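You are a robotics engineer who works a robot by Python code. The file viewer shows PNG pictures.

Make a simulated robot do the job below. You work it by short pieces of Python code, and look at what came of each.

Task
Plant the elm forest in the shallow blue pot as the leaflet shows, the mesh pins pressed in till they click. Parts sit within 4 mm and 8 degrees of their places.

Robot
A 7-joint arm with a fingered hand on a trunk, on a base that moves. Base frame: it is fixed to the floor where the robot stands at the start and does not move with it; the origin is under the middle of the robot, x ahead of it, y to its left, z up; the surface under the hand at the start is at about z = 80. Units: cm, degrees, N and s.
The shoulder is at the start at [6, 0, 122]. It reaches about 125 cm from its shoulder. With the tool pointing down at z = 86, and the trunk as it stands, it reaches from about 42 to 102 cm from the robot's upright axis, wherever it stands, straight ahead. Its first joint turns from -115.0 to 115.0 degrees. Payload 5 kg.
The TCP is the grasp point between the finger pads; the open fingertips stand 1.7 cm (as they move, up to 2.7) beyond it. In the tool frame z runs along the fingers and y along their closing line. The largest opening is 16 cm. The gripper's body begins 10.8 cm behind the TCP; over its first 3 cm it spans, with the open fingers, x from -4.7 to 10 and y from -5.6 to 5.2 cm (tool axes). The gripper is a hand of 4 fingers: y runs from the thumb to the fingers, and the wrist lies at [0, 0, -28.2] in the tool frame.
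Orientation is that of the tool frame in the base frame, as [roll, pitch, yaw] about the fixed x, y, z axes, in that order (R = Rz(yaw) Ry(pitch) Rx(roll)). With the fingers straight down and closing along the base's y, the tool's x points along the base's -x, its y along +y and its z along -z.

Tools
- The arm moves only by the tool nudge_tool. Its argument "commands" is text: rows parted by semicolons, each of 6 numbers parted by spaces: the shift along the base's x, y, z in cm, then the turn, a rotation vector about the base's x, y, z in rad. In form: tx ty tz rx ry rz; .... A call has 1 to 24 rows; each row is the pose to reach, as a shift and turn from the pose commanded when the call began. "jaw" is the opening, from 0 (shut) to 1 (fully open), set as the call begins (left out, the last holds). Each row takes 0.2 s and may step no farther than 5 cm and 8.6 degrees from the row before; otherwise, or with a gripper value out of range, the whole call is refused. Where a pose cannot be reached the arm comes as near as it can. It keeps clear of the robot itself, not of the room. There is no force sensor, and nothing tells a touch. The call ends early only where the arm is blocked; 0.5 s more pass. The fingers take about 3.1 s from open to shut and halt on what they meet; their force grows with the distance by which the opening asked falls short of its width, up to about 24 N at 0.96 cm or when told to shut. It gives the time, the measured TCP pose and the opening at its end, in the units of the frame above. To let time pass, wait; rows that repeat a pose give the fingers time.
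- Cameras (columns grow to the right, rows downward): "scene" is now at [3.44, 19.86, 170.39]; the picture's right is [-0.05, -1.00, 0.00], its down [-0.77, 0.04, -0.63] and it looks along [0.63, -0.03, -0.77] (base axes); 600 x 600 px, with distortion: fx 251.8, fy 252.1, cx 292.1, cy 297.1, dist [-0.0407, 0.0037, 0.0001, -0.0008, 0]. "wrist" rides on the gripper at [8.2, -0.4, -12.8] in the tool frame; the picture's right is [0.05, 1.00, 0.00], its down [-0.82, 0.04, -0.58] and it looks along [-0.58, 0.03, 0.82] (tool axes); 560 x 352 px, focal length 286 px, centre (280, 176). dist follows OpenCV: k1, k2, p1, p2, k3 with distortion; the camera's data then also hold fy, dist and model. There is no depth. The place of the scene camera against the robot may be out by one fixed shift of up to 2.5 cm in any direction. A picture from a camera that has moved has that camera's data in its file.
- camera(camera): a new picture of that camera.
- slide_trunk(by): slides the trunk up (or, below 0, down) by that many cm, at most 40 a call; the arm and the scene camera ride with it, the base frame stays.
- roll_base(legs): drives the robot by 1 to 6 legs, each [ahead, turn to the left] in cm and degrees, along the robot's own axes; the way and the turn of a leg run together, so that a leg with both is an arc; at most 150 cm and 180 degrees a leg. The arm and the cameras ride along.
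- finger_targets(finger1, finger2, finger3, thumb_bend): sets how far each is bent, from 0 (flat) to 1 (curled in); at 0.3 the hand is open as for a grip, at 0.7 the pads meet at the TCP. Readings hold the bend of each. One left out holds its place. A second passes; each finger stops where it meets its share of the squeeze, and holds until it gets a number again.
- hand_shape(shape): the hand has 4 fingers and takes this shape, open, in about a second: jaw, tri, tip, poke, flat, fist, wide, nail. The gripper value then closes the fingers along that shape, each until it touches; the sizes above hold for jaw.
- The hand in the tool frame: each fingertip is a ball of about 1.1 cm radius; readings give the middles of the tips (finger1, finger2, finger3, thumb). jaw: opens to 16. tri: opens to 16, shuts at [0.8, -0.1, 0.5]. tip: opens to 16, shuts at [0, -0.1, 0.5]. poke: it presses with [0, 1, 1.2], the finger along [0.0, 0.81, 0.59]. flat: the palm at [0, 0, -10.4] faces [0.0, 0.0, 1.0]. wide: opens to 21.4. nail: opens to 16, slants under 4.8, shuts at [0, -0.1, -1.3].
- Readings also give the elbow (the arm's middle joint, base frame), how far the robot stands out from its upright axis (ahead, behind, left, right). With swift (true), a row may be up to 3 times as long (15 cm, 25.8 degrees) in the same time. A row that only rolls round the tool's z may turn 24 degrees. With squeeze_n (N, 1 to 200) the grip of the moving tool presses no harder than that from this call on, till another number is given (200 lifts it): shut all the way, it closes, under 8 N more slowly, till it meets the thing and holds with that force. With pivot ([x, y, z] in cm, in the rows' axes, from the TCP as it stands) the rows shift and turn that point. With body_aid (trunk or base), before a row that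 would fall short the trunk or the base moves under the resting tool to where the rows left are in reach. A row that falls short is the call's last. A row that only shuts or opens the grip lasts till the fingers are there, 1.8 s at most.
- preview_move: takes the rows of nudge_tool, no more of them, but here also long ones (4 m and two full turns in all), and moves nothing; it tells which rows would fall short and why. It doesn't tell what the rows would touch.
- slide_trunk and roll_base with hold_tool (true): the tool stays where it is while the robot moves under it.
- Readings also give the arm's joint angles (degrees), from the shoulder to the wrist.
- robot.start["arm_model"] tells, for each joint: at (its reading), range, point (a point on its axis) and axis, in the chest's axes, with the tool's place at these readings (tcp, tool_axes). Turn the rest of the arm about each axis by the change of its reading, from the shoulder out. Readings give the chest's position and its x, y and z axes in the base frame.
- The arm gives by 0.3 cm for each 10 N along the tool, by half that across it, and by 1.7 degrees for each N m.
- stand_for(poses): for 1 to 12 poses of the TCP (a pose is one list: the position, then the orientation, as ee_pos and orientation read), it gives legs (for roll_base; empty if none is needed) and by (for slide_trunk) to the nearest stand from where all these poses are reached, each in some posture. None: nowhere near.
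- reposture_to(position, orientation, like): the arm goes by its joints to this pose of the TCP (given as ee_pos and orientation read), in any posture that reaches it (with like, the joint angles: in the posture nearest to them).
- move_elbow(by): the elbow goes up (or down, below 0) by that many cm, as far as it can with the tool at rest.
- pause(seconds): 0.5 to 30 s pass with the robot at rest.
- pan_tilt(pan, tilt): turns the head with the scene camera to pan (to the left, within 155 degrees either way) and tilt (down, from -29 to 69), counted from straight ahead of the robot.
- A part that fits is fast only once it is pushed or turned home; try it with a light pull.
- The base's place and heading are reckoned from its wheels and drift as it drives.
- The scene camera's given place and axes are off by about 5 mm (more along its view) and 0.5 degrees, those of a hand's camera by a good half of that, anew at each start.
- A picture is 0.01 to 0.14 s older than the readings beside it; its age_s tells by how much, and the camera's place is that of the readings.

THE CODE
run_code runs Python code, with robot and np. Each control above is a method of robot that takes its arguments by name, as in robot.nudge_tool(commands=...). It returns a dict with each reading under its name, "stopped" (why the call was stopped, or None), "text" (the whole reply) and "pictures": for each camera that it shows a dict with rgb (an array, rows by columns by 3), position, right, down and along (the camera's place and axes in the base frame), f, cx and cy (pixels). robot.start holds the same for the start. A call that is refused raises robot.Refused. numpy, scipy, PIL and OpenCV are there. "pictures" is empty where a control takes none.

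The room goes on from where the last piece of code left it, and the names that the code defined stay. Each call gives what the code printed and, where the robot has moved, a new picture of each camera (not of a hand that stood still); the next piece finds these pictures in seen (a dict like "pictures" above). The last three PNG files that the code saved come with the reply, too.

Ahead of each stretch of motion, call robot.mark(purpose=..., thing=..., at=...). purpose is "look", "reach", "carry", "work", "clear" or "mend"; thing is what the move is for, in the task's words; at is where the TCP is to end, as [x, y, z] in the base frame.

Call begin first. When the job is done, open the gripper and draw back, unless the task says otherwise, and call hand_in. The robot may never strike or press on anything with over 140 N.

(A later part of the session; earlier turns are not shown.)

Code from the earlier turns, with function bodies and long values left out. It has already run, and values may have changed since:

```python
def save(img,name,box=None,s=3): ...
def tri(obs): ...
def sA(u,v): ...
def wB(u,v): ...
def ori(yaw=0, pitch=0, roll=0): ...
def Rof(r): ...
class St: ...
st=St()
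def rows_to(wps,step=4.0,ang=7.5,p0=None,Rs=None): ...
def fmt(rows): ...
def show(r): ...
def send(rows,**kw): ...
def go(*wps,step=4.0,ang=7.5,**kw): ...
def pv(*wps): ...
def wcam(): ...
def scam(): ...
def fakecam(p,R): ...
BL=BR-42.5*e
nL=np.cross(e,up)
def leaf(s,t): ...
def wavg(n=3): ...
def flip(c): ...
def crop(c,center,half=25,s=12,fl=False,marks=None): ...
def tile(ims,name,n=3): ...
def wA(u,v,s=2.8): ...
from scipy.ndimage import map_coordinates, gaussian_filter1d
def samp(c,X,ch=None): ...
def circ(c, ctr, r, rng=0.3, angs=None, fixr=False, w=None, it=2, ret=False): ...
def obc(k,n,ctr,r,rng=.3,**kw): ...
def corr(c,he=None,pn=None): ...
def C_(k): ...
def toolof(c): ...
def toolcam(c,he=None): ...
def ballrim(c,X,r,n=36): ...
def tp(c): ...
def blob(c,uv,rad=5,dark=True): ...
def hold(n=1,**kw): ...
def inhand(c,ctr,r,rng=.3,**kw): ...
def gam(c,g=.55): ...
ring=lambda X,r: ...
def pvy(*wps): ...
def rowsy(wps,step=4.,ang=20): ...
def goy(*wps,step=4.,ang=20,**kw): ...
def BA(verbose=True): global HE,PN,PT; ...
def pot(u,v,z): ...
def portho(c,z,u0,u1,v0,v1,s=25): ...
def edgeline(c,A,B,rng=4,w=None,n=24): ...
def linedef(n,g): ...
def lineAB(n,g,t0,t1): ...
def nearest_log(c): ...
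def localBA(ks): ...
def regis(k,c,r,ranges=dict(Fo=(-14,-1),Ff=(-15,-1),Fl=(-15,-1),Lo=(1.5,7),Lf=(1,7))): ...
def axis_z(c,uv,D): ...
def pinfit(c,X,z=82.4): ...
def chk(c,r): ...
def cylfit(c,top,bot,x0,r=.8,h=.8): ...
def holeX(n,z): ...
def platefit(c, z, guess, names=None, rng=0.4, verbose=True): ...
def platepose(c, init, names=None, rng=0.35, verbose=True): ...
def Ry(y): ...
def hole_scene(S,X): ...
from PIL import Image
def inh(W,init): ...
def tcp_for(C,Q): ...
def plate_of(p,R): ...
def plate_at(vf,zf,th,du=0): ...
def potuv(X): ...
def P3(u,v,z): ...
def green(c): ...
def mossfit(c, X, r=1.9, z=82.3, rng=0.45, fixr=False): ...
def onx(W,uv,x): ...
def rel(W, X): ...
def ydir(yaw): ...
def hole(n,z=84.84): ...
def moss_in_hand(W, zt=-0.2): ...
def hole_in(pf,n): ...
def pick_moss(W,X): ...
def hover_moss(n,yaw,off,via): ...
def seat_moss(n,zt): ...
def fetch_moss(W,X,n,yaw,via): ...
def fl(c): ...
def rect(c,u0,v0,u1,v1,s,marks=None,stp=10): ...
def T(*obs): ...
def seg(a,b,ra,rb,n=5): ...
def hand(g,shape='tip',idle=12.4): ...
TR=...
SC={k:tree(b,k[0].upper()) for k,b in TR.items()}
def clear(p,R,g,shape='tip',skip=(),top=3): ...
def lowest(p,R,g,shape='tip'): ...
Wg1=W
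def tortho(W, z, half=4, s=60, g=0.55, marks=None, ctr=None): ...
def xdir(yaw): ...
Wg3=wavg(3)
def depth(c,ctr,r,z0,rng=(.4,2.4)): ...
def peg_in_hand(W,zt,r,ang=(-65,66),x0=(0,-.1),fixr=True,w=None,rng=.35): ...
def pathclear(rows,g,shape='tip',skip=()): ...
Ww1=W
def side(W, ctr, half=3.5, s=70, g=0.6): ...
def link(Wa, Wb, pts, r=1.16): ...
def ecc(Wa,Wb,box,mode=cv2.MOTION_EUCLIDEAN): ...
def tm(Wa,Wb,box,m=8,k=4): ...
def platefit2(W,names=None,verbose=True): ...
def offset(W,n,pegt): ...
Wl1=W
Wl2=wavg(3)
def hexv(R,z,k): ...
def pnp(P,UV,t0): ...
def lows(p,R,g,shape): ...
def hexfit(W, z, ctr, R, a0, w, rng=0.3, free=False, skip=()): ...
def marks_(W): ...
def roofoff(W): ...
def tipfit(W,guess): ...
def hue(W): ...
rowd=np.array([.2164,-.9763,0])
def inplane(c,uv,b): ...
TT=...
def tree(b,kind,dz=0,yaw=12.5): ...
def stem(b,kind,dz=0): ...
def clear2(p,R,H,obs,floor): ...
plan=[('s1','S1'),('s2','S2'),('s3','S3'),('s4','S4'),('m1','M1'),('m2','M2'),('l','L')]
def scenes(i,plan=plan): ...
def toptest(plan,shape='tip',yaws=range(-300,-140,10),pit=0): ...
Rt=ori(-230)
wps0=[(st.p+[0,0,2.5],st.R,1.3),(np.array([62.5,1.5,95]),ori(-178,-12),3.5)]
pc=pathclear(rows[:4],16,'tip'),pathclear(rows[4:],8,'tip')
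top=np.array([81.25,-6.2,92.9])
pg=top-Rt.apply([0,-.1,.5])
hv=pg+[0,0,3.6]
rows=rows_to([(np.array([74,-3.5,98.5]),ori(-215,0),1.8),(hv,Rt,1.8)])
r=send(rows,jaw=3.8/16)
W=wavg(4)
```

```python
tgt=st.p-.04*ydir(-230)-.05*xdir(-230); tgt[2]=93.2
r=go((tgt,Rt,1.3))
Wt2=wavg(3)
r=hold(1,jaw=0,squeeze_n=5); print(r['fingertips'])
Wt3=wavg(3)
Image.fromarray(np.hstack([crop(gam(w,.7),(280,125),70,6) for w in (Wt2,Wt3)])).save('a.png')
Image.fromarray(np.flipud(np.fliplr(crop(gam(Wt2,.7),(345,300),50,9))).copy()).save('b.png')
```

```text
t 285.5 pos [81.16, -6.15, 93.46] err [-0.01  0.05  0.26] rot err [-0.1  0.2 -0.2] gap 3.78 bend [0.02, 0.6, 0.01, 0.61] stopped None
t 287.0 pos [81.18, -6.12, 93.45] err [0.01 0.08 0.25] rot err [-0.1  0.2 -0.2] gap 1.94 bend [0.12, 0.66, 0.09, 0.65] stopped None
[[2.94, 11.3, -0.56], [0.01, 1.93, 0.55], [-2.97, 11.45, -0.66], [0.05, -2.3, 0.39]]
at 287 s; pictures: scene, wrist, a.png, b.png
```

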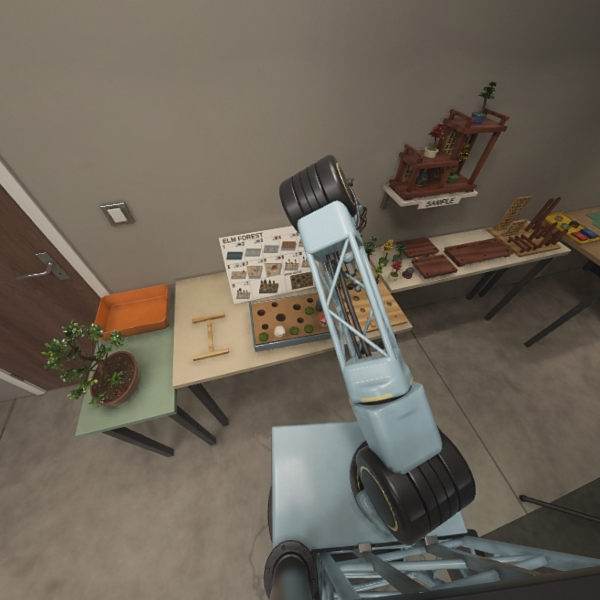

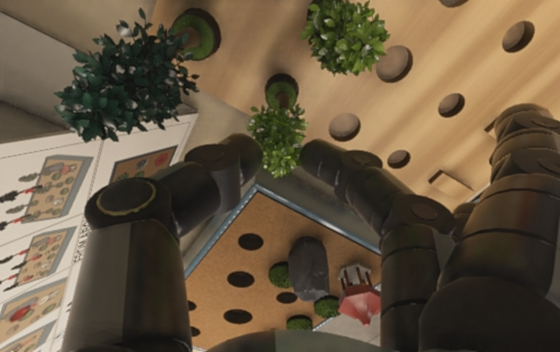

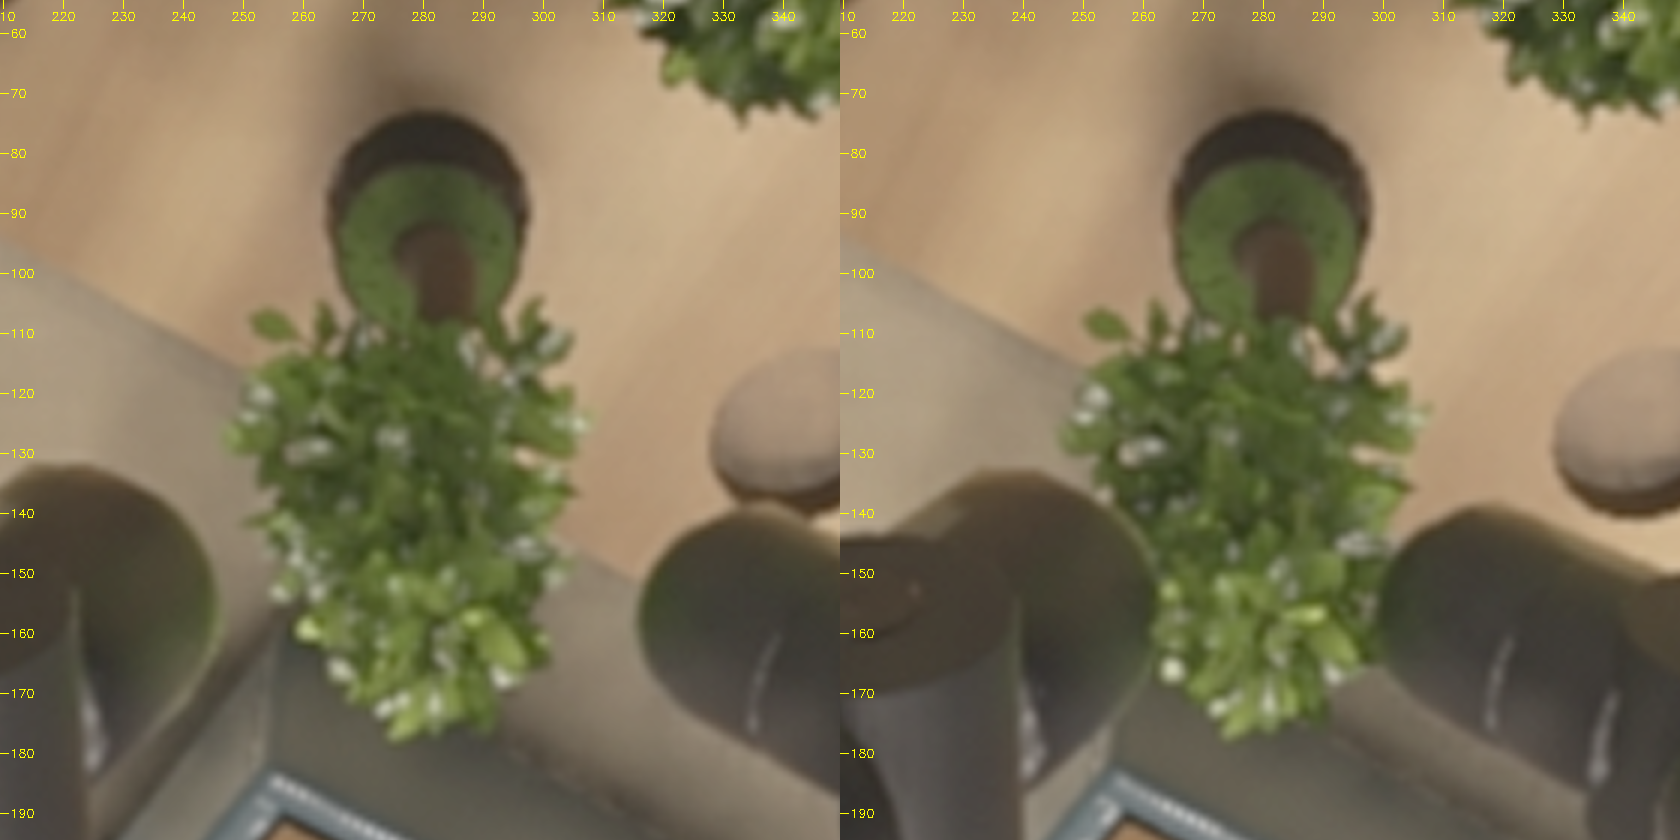

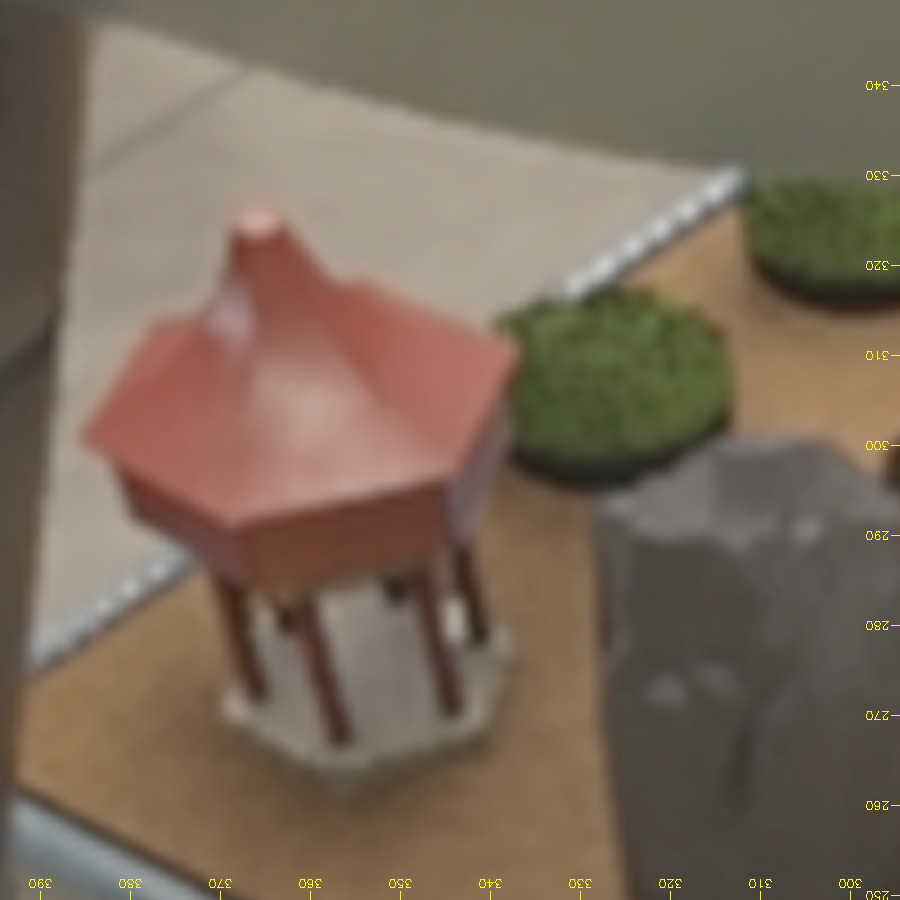

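```python
h=hole('S1'); robot.mark(purpose='carry',thing='small tree',at=[*h[:2].round(1),96])
zb=(toolof(Wt3)[0][2]+st.last['ee_pos'][2])/2-80.55; print('plug end',zb)
pz=st.p.copy()
r=send([(pz,Rt)]*1+rows_to([(pz+[0,0,1.6],Rt,.55),(pz+[-.3,1,6.5],Rt,1.7)])); print(r['fingertips'])
Wt4=wavg(4); assert r['finger_gap']>1.4
def plugtop(W,zt,r,x0=(0,-.1),fixr=True,ang=(-100,101)):
    d=dict(W); g=green(W); d['rgb']=np.clip(128+np.dstack([g,g,g])*700,0,255).astype(np.uint8)
    return toolof(W)[1].inv().apply(peg_in_hand(d,zt,r,ang=ang,x0=x0,fixr=fixr,w=[-1,0,0],rng=.4))
a=plugtop(Wt2,zb-2.5,1.25,fixr=False); a=plugtop(Wt3,zb-2.5,1.25,fixr=False); b=plugtop(Wt4,zb-2.5,1.25,fixr=False)
peg_in_hand(Wt4,zb,1.3,ang=(-75,76),w=[1,1,1],fixr=False)
Image.fromarray(np.hstack([crop(gam(w,.7),(280,125),70,6) for w in (Wt3,Wt4)])).save('a.png')
```

```text
plug end 12.848264531382114
t 288.9 pos [81.21, -5.36, 99.84] err [ 0.34 -0.16  0.14] rot err [-0.1  0.2 -0.2] gap 1.96 bend [0.23, 0.66, 0.22, 0.65] stopped None
[[3.01, 9.97, 0.18], [0.01, 1.93, 0.55], [-2.97, 10.24, 0.17], [0.05, -2.3, 0.39]]
peg in tool [ 0.04 -0.1   1.24] res 0.033
peg in tool [ 0.09 -0.1   1.25] res 0.022
peg in tool [ 0.14 -0.08  1.23] res 0.019
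peg in tool [ 0.11 -0.06  1.3 ] res 0.002
at 289 s; pictures: scene, wrist, a.png
```

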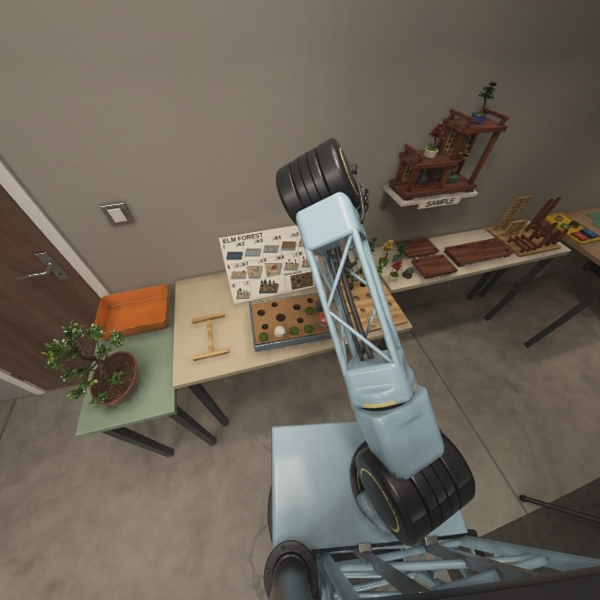

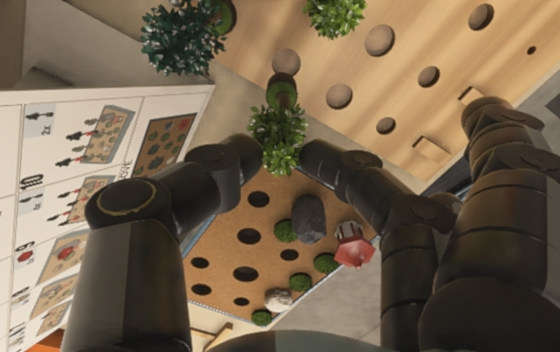

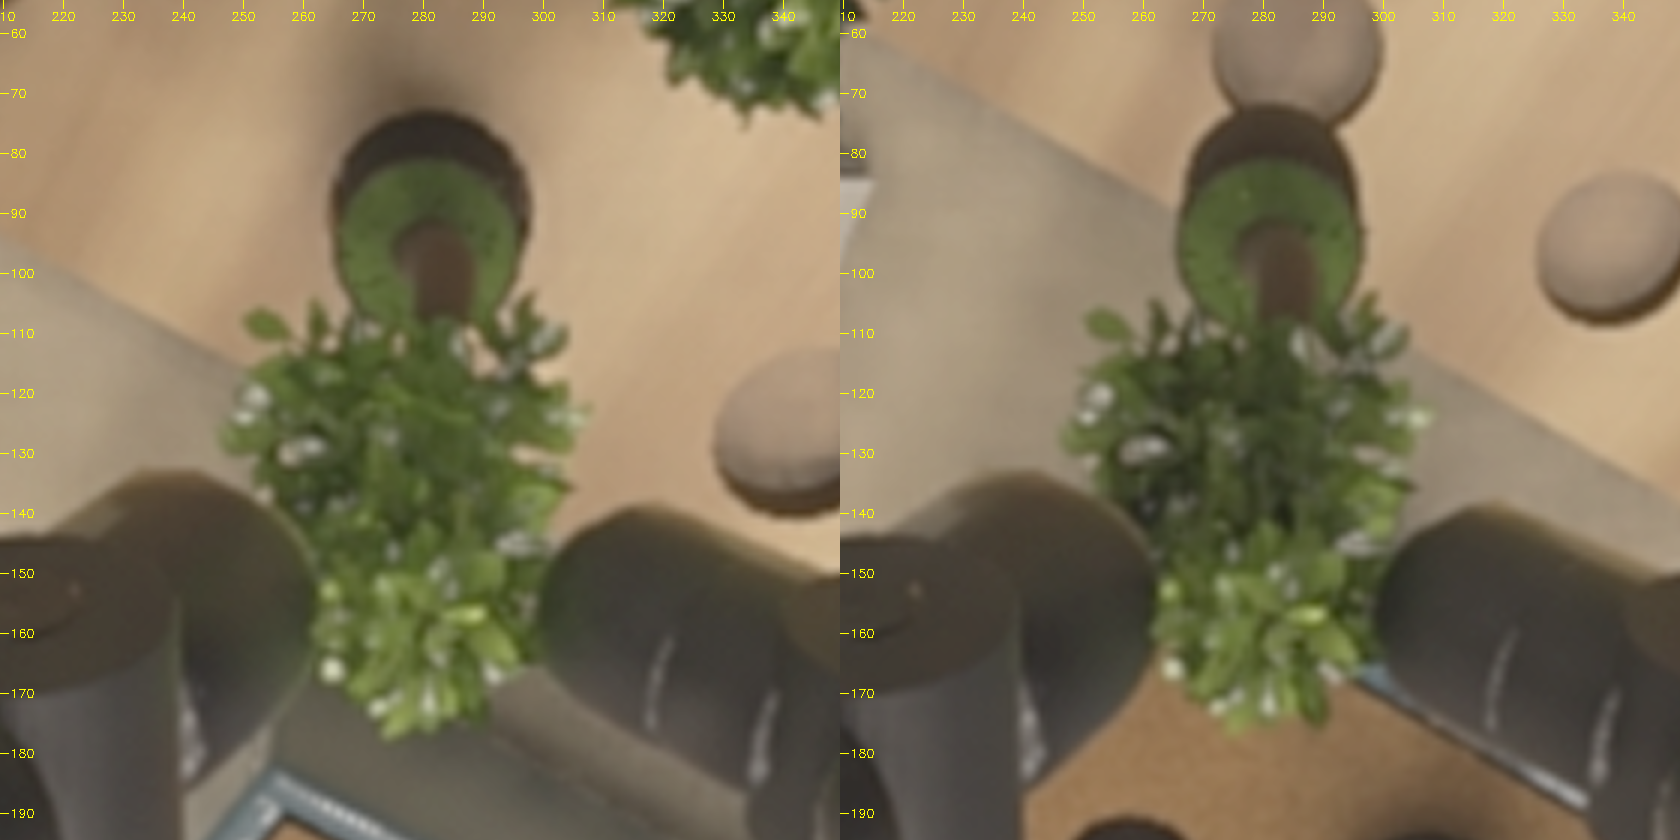

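```python
def smooth(wps,vmax=3.0,amax=7.5):
    # rows along the waypoints with a gentle start and stop
    fine=[(st.p.copy(),st.R)]+rows_to(wps,.1,.3); w=np.array([max(np.linalg.norm(b[0]-a[0])/vmax,np.degrees((b[1]*a[1].inv()).magnitude())/amax) for a,b in zip(fine,fine[1:])])
    P=np.array([f[0] for f in fine]); k=25; Pp=np.vstack([2*P[0]-P[k:0:-1],P,2*P[-1]-P[-2:-k-2:-1]]) if len(P)>k+2 else None
    if Pp is not None: P=gaussian_filter1d(Pp,8,axis=0)[k:-k]
    s=np.r_[0,np.cumsum(w)]; n=int(np.ceil(s[-1]+2)); v=np.minimum(1,np.minimum(np.arange(1,n+1),np.arange(n,0,-1))/3.); t=np.cumsum(v)/v.sum()*s[-1]
    idx=[min(len(fine)-1,int(np.searchsorted(s,x-1e-9))) for x in t]; out=[(P[i],fine[i][1]) for i in idx]; out[-1]=fine[-1]; return out
pegt=np.array([.11,-.06,zb]); top0=b.copy()
Rp=ori(-234.4); hv=hole('S1')+[0,0,2.3]-Rp.apply(pegt)
rows=smooth([(np.array([76,8,100.5]),ori(-232)),(hv,Rp)],3); print(len(rows))
r=send(rows); st.yaw=-234.4
W=wavg(4); Wt5=W; b=plugtop(W,zb-2.5,1.24); pg_=pegt+(b-top0)*1.2
FREE=['M1','S1','L','S3','S2','M2','S4']
d=offset(W,'S1',pg_)
Image.fromarray(np.hstack([crop(gam(w,.7),(280,110),60,7) for w in (Wt4,Wt5)])).save('a.png')
```

```text
13
t 291.9 pos [71.66, 23.46, 99.92] err [ 0.18  0.05 -0.07] rot err [ 0.3 -0.2 -0.2] gap 1.96 bend [0.23, 0.66, 0.22, 0.65] stopped None
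peg in tool [ 0.06 -0.07  1.24] res 0.02
[('S1', 42), ('L', 60), ('M2', 31), ('S4', 60)] [64.81 16.27 84.89] -81.92 res 0.002
hole - peg [-0.04 -0.16 -2.12] in tool [0.11 0.13 2.12]
at 292 s; pictures: scene, wrist, a.png
```

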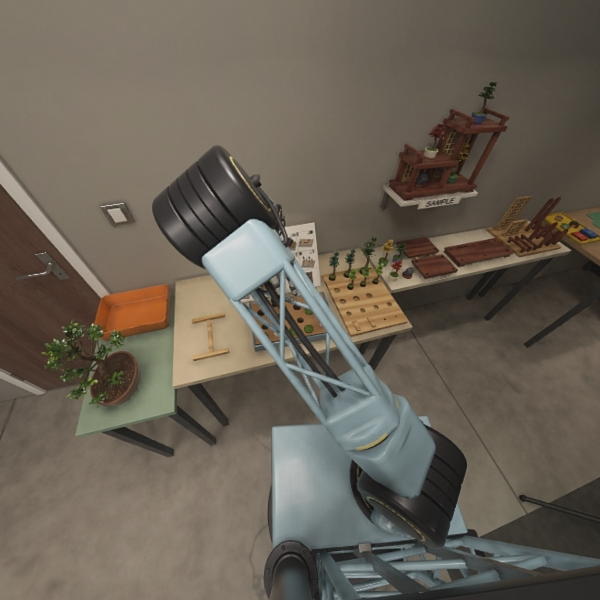

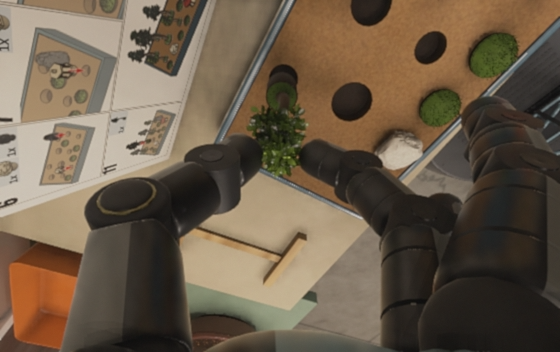

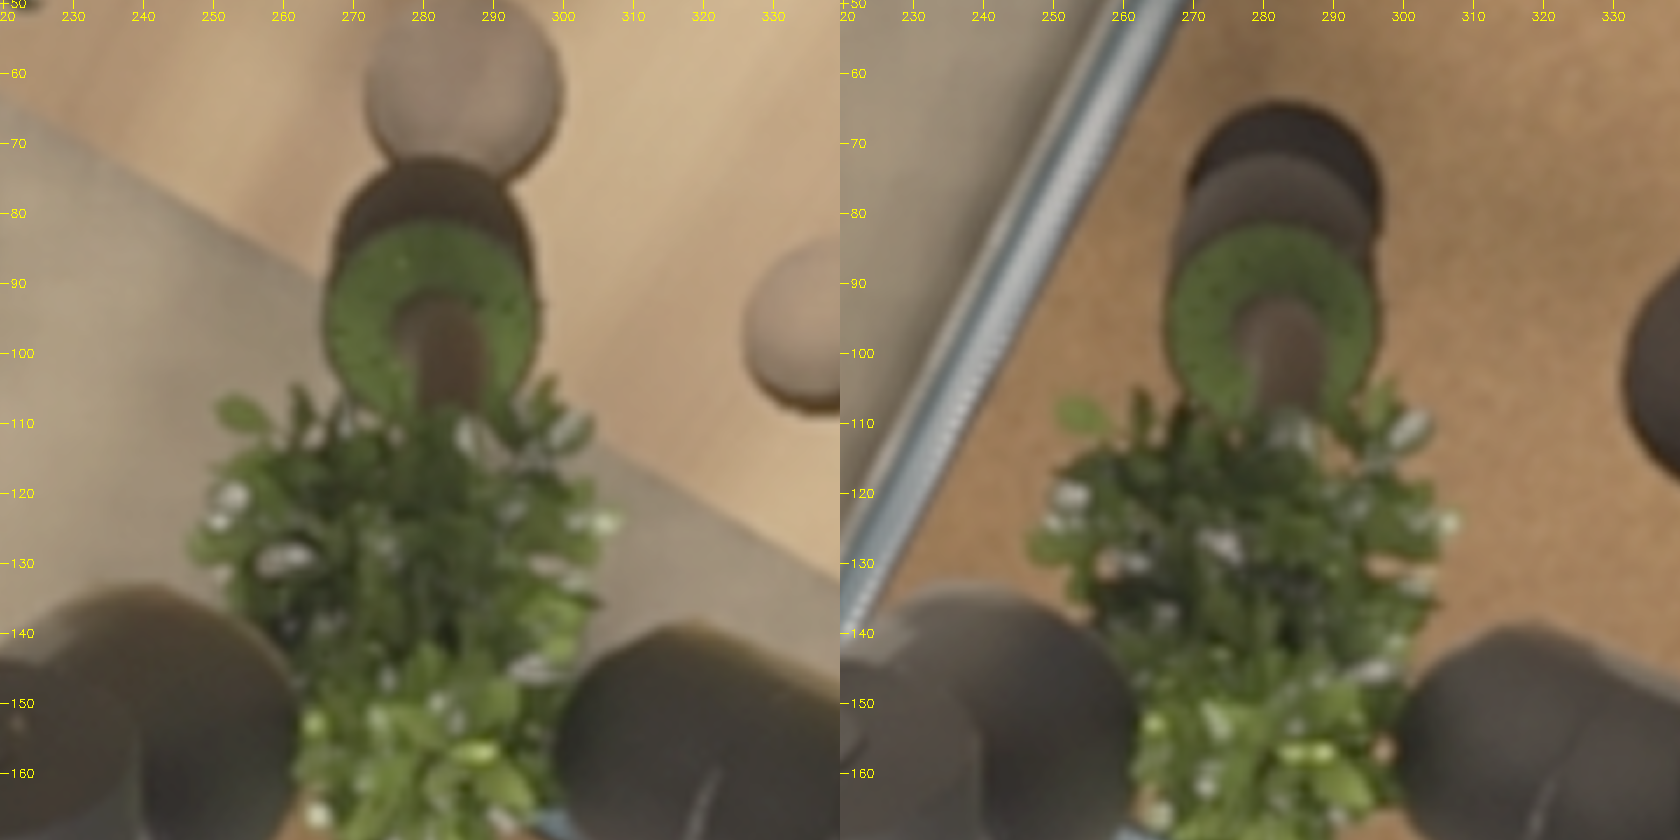

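```python
pe=toolof(W)[1].inv().apply(peg_in_hand(W,zb,1.3,ang=(-55,56),x0=pegt[:2],w=[-1,-1,-1],rng=.2))
def insert(n,pegt,box,depth=1.8):
    W=wavg(3); d=offset(W,n,pegt); W0_=W
    r=go((st.p+d+[0,0,.35],st.R,1.2))
    W=wavg(3); d=offset(W,n,pegt); print(tm(W0_,W,box)); ims=[crop(gam(W,.7),((box[0]+box[2])/2,(box[1]+box[3])/2),36,9)]; ok=False
    if np.hypot(*d[:2])<.25:
        r=go((st.p+[d[0]*.8,d[1]*.8,d[2]+.15],st.R,.3),(st.p+[d[0]*.8,d[1]*.8,d[2]-.55],st.R,.35))
        W=wavg(3); d=offset(W,n,pegt); t_=tm(W0_,W,box); print(t_); ims.append(crop(gam(W,.7),((box[0]+box[2])/2,(box[1]+box[3])/2),36,9))
        if np.abs(t_[1]).max()<2.1 and t_[0]>.6:
            r=go((st.p+[d[0]*.5,d[1]*.5,d[2]-depth],st.R,.45))
            W=wavg(3); d=offset(W,n,pegt); print(tm(W0_,W,box)); ok=True; ims.append(crop(gam(W,.7),((box[0]+box[2])/2,(box[1]+box[3])/2),36,9))
    Image.fromarray(np.hstack(ims)).save('a.png'); return ok,W
pegt=(pegt+pe)/2; bxs=(268,84,296,112)
ok,W=insert('S1',pegt,bxs)
```

```text
peg in tool [ 0.12 -0.05  1.3 ] res 0.01
[('S1', 42), ('L', 60), ('M2', 31), ('S4', 60)] [64.81 16.27 84.89] -81.91 res 0.003
hole - peg [-0.1  -0.1  -2.12] in tool [0.02 0.14 2.12]
t 292.7 pos [71.44, 23.27, 98.16] err [ 0.06 -0.05 -0.06] rot err [ 0.3 -0.1 -0.2] gap 1.96 bend [0.23, 0.66, 0.22, 0.65] stopped None
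[('S1', 33), ('L', 60), ('S3', 11), ('M2', 33), ('S4', 60)] [64.83 16.36 84.85] -82.04 res 0.001
hole - peg [ 0.12  0.16 -0.36] in tool [-0.06 -0.19  0.36]
(0.72, array([ 0.25, -0.25]))
t 293.5 pos [71.56, 23.44, 97.22] err [ 0.09 -0.   -0.09] rot err [ 0.3 -0.  -0.2] gap 1.96 bend [0.23, 0.66, 0.22, 0.65] stopped None
[('S1', 30), ('L', 60), ('S3', 11), ('M2', 32), ('S4', 60)] [64.76 16.35 84.77] -82.08 res 0.009
hole - peg [ 0.07 -0.04  0.53] in tool [ 0.07 -0.04 -0.53]
(0.88, array([ 0.25, -0.25]))
t 294.5 pos [71.72, 23.29, 95.96] err [ 0.21 -0.13 -0.08] rot err [ 0.3 -0.1 -0.2] gap 1.96 bend [0.23, 0.66, 0.22, 0.65] stopped None
[('S1', 18), ('L', 60), ('S3', 17), ('M2', 34), ('S4', 60)] [64.7  16.26 84.88] -82.03 res 0.021
hole - peg [-0.06 -0.08  1.76] in tool [ 0.02  0.1  -1.76]
(0.82, array([0.25, 0.  ]))
at 295 s; pictures: scene, wrist, a.png
```

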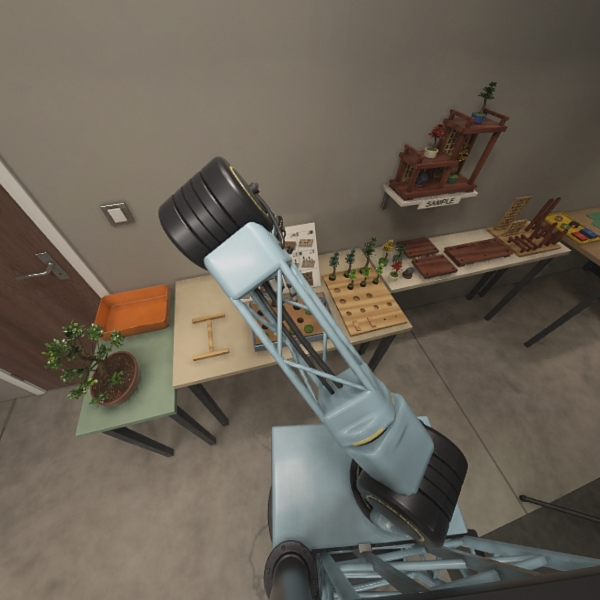

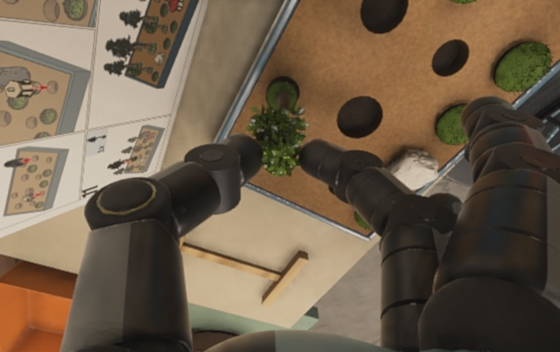

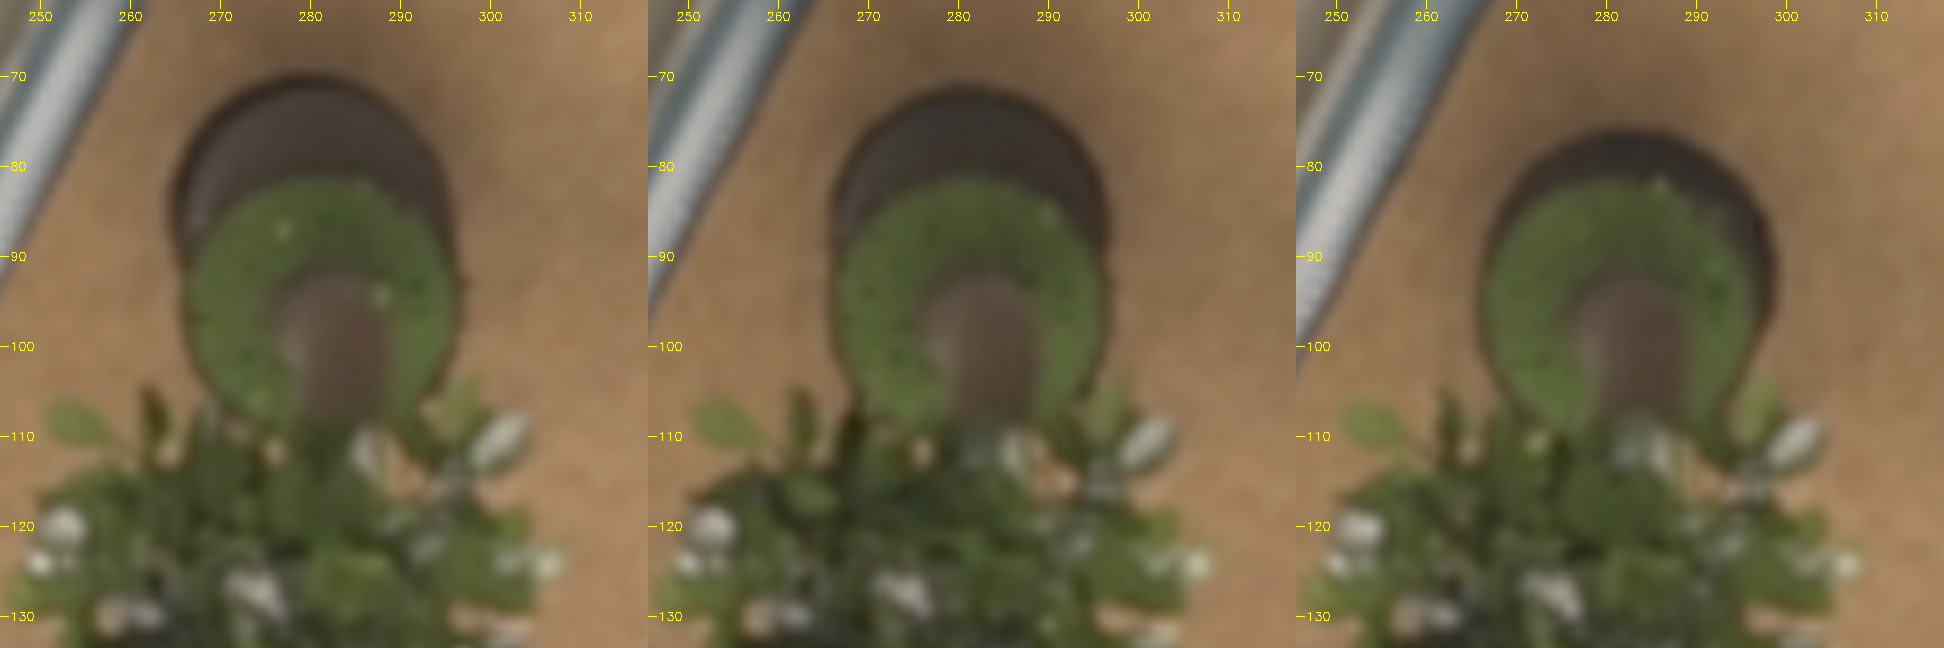

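```python
def planted(k,n):
    K=k[0].upper(); del SC[k]; SC[n]=np.vstack([tree(hole(n),K,2.53,8.1),stem(hole(n),K,2.53)]); FREE.remove(n)
def release_and_reach(k,n,k2,yaw,via,gap=3.8,thing='small tree',thing2='small tree',hz=3.6,box=None):
    robot.mark(purpose='clear',thing=thing,at=list((st.p+[0,0,3.3]).round(1)))
    Wa=wavg(2); r=hold(1,jaw=gap/16,squeeze_n=200); assert r['finger_gap']>gap-.6
    Wb=wavg(2); print('shift on release: plug',tm(Wa,Wb,box or bxs),'top',tm(Wa,Wb,(268,148,294,172),m=14)); planted(k,n)
    Rt=ori(yaw); z,o,_=TT[k2[0].upper()]['t'][2]; top=np.r_[TR[k2],z]+[.05,.12,0]; pg=top-Rt.apply([0,-.1,.5])
    rows=rows_to([(st.p+[0,0,3.3],st.R,1.7)]+via+[(pg+[0,0,hz],Rt,2.5)],step=4)
    pc=pathclear(rows[1:],gap); print(pc); assert pc[0][0][0]>.5
    robot.mark(purpose='reach',thing=thing2,at=list(pg.round(1)))
    r=send(rows); st.yaw=yaw
    W=wavg(4); save(W['rgb'],'w.png',None,2)
    Image.fromarray(np.hstack([tortho(W,z_,3,100,.7) for z_ in (83.05,z)])).save('a.png'); print(toolof(W)[0]-st.p); return W
W=release_and_reach('s1','S1','s2',-235,[(np.array([73,17,100.]),ori(-234.6)),(np.array([80,-8,99.]),ori(-235))])
```

```text
t 296.2 pos [71.72, 23.28, 95.97] err [ 0.21 -0.14 -0.07] rot err [ 0.3 -0.1 -0.2] gap 3.63 bend [0.03, 0.6, 0.02, 0.61] stopped None
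shift on release: plug (0.87, array([0.25, 0.5 ])) top (0.82, array([0.75, 1.25]))
[((2.0, 'f2', 'S1'), 0), ((2.2, 'f2', 's2'), 12), ((2.5, 'thumb', 'S1'), 1)]
t 299.5 pos [82.61, -12.79, 97.14] err [ 0.04 -0.    0.09] rot err [-0.2  0.1  0.1] gap 3.63 bend [0.03, 0.6, 0.02, 0.61] stopped None
[0.097 0.134 0.051]
at 300 s; pictures: scene, wrist, w.png, a.png
```

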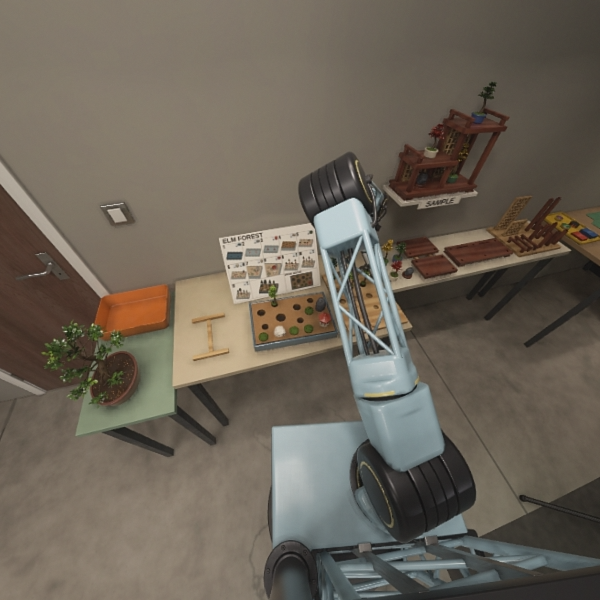

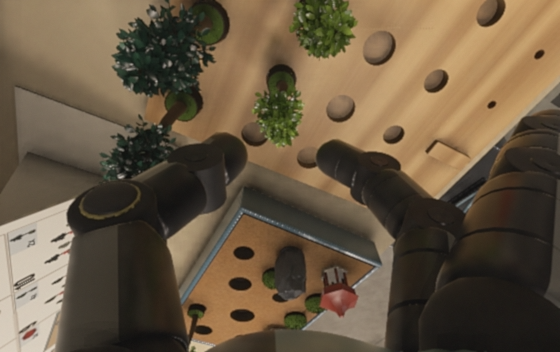

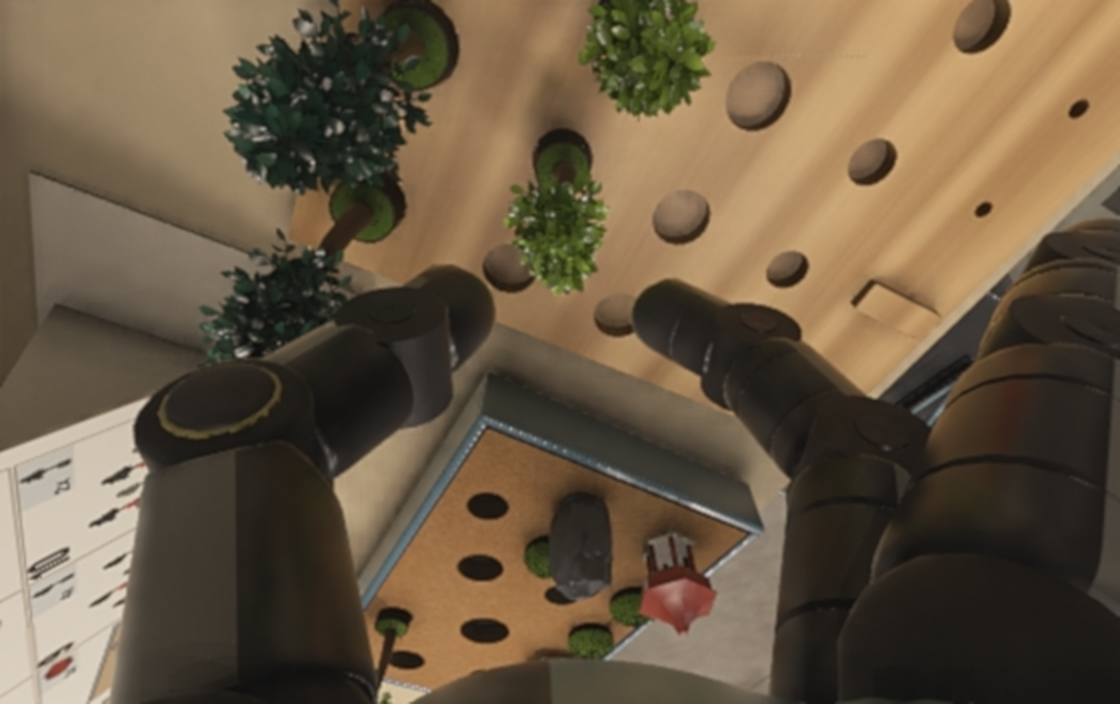

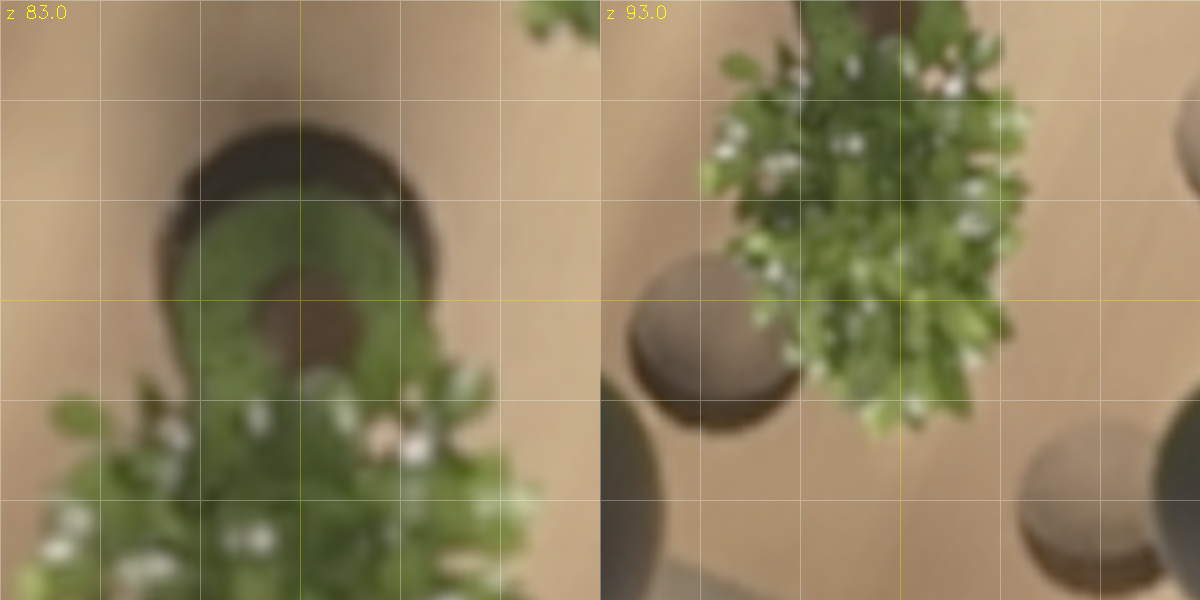

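```python
def pick_tree(W,zg,rplug,n,lift,thing='small tree',sq=5,gmin=1.4,ztop=83.05,want=(.05,-.1),box=None):
    p,R=toolof(W); a=plugtop(W,p[2]-ztop,rplug-.06)
    tgt=st.p+R.apply([a[0]-want[0],a[1]-want[1],0]); tgt[2]=zg; Rt=st.R
    r=go((tgt,Rt,1.3)); Wa=wavg(3); plugtop(Wa,toolof(Wa)[0][2]-ztop,rplug-.06)
    r=hold(1,jaw=0,squeeze_n=sq); Wb=wavg(3); zb=(toolof(Wb)[0][2]+r['ee_pos'][2])/2-80.55
    t_=tm(Wa,Wb,(268,148,294,172),m=14); print('top moved',t_,'plug end',zb)
    Image.fromarray(np.hstack([crop(gam(w,.7),(280,120),70,6) for w in (Wa,Wb)])).save('a.png')
    assert r['finger_gap']>gmin and np.abs(t_[1]).max()<6
    h=hole(n); robot.mark(purpose='carry',thing=thing,at=[*h[:2].round(1),round(83.08+zb,1)])
    pz=st.p.copy()
    r=send([(pz,Rt)]+rows_to([(pz+[0,0,1.6],Rt,.55),(pz+np.array(lift),Rt,2)]))
    Wc=wavg(4); assert r['finger_gap']>gmin
    pe=toolof(Wc)[1].inv().apply(peg_in_hand(Wc,zb,rplug,ang=(-75,76),w=[1,1,1]))
    Image.fromarray(np.hstack([crop(gam(w,.7),(280,120),70,4) for w in (Wa,Wb,Wc)])).save('a.png')
    return pe,Wc
def carry_tree(n,pegt,yaw,via,k,hz=2.3):
    Rp=ori(yaw); hv=hole(n)+[0,0,hz]-Rp.apply(pegt); rows=smooth(via+[(hv,Rp)],3)
    K=k[0].upper(); T_=np.vstack([tree(np.zeros(2),K),stem(np.zeros(2),K),[[0,0,81.6,1.4]]]); T_[:,2]-=80.55; worst=(99,)
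    for p,R in rows:
        X=T_[:,:3]+p+R.apply(pegt)
        for nm,O in SC.items():
            if nm==k: continue
            d=(np.linalg.norm(X[:,None]-O[None,:,:3],axis=2)-T_[:,3][:,None]-O[None,:,3]).min(); worst=min(worst,(round(float(d),1),nm))
        m=X[:,1]>-1
        if m.any(): worst=min(worst,(round(float(((X-BL)@nL-T_[:,3])[m].min()),1),'leaflet'))
    pc=pathclear(rows,2,skip=(k,)); print('tree',worst,'hand',pc[0],len(rows)); assert worst[0]>.8 and pc[0][0][0]>.8
    r=send(rows); st.yaw=yaw
pegt,Wc=pick_tree(W,93.25,1.3,'S2',[-.8,1,6.5])
carry_tree('S2',pegt,-239.4,[(np.array([77.5,2,100.3]),ori(-238))],'s2')
W=wavg(4); print(tm(Wc,W,bxs)); pe=toolof(W)[1].inv().apply(peg_in_hand(W,pegt[2],1.3,ang=(-55,56),x0=pegt[:2],w=[-1,-1,-1],rng=.2)); d=offset(W,'S2',pe)
Image.fromarray(np.hstack([crop(gam(w,.7),(280,110),60,7) for w in (Wc,W)])).save('b.png')
```

```text
peg in tool [-0.05 -0.11  1.24] res 0.039
t 300.6 pos [82.55, -12.83, 93.39] err [ 0.04 -0.13  0.14] rot err [-0.2  0.1 -0. ] gap 3.63 bend [0.03, 0.6, 0.02, 0.61] stopped None
peg in tool [-0.02 -0.15  1.24] res 0.026
t 302.1 pos [82.56, -12.83, 93.37] err [ 0.05 -0.13  0.12] rot err [-0.3  0.  -0. ] gap 1.91 bend [0.13, 0.66, 0.13, 0.65] stopped None
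top moved (0.93, array([0.  , 0.25])) plug end 12.816730497405345
t 304.0 pos [81.74, -11.61, 99.94] err [0.03 0.09 0.19] rot err [-0.2 -0.  -0. ] gap 1.91 bend [0.16, 0.66, 0.23, 0.65] stopped None
peg in tool [-0.04  0.06  1.3 ] res 0.002
tree (3.0, 'grey') hand ((4.7, 'thumb', 'm1'), 1) 10
t 306.3 pos [73.2, 7.63, 99.91] err [ 0.04 -0.04 -0.05] rot err [-0.1  0.3  0.2] gap 1.87 bend [0.16, 0.65, 0.23, 0.65] stopped None
(0.85, array([-0.25, -0.25]))
peg in tool [ 0.06 -0.02  1.3 ] res 0.009
[('M1', 37), ('L', 60), ('S3', 60), ('S2', 41)] [64.69 16.38 84.82] -81.98 res 0.021
hole - peg [ 0.07  0.06 -2.05] in tool [-0.   -0.11  2.04]
at 306 s; pictures: scene, wrist, a.png, b.png
```

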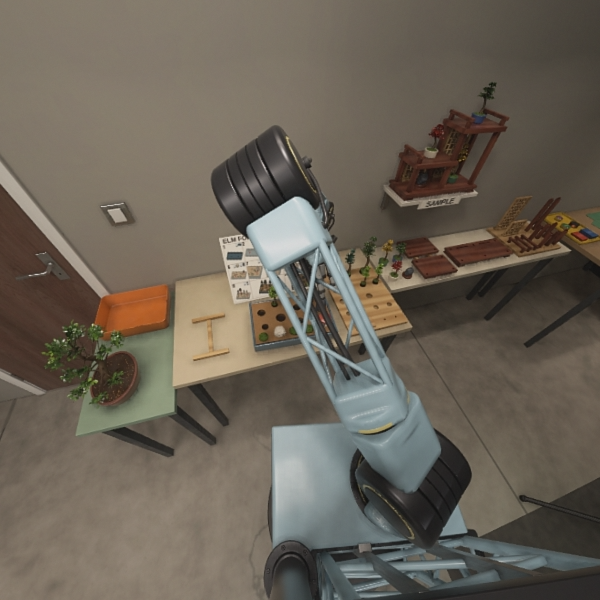

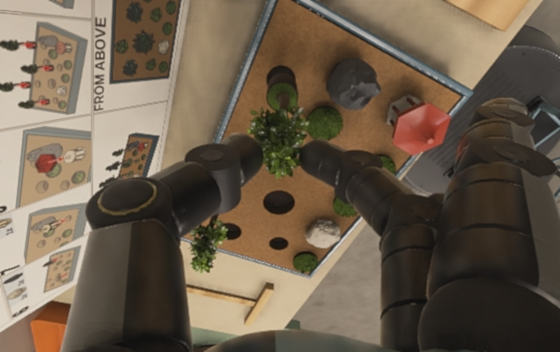

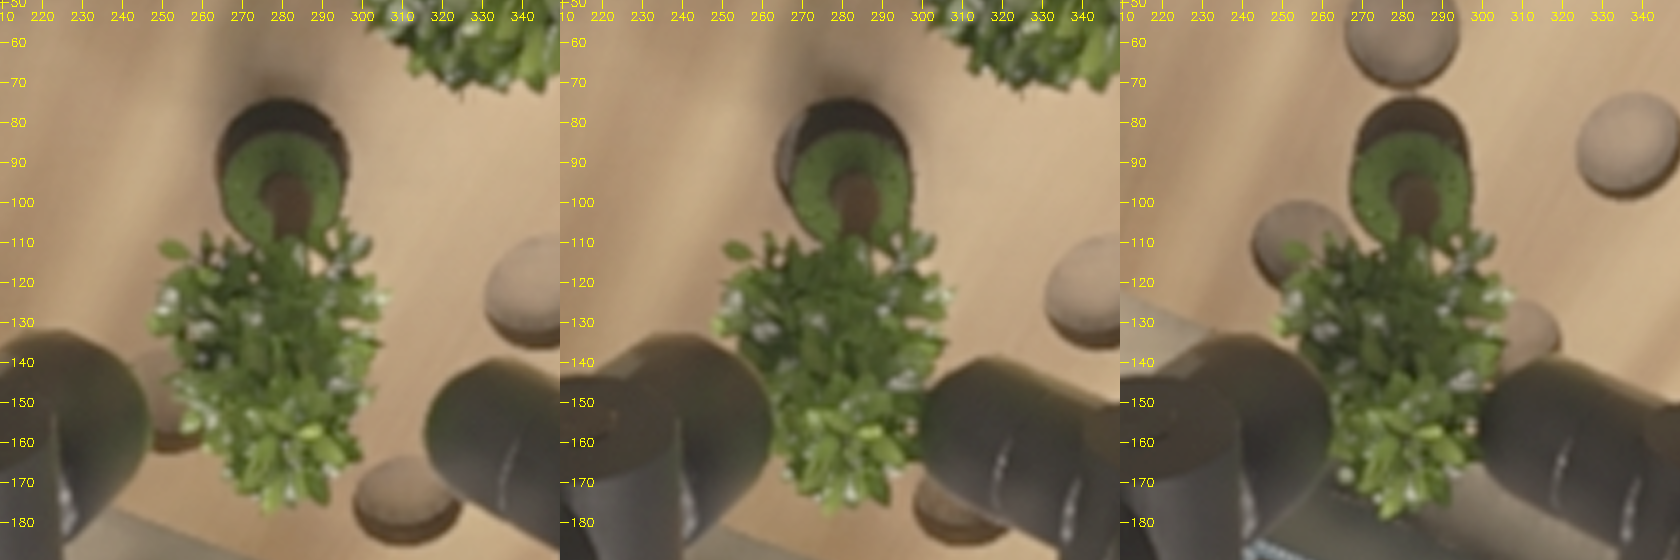

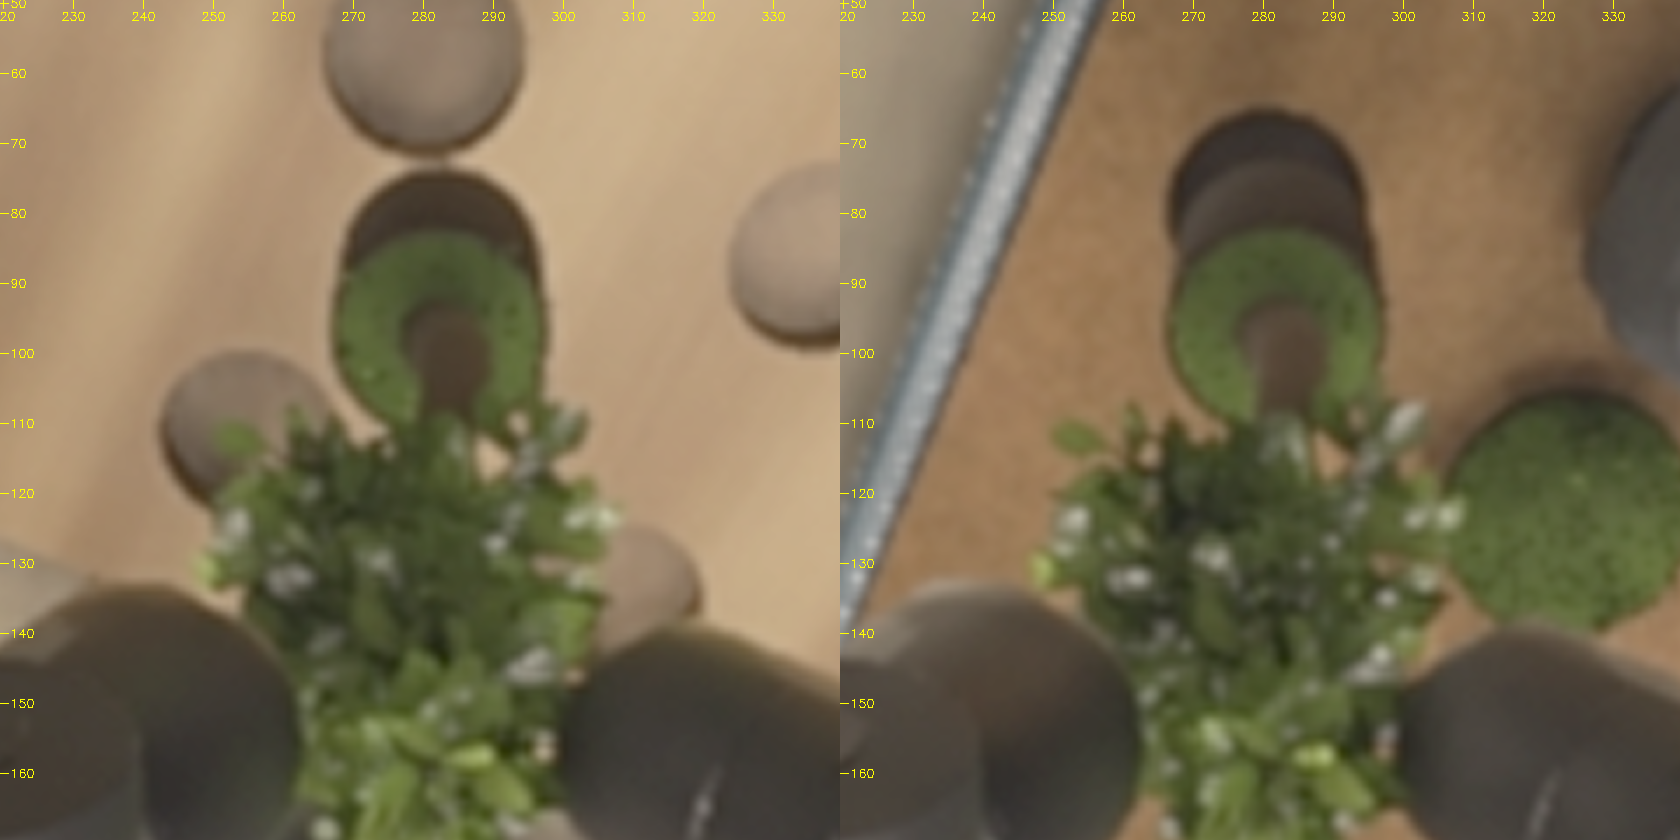

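```python
pegt=(pegt+[.02,-.02,0]+pe)/2
ok,W=insert('S2',pegt,bxs)
```

```text
[('M1', 37), ('L', 60), ('S3', 60), ('S2', 41)] [64.69 16.37 84.82] -81.97 res 0.023
hole - peg [ 0.12  0.04 -2.05] in tool [ 0.04 -0.14  2.04]
t 307.1 pos [73.32, 7.65, 98.33] err [ 0.04 -0.06  0.07] rot err [ 0.1 -0.1  0.2] gap 1.85 bend [0.16, 0.65, 0.23, 0.65] stopped None
[('M1', 38), ('L', 60), ('S3', 60), ('S2', 31), ('S4', 15)] [64.81 16.42 84.91] -82.04 res 0.023
hole - peg [-0.1   0.12 -0.46] in tool [-0.16  0.02  0.46]
(0.75, array([-2.,  0.]))
t 308.3 pos [73.31, 7.86, 97.46] err [0.1  0.05 0.21] rot err [ 0.1 -0.1  0.3] gap 1.84 bend [0.15, 0.65, 0.22, 0.65] stopped None
[('M1', 39), ('L', 60), ('S3', 60), ('S2', 23), ('S4', 14)] [64.89 16.3  84.96] -81.98 res 0.024
hole - peg [-0.09 -0.13  0.3 ] in tool [ 0.07  0.14 -0.3 ]
(0.6, array([-4.25, -0.5 ]))
at 308 s; pictures: scene, wrist, a.png
```

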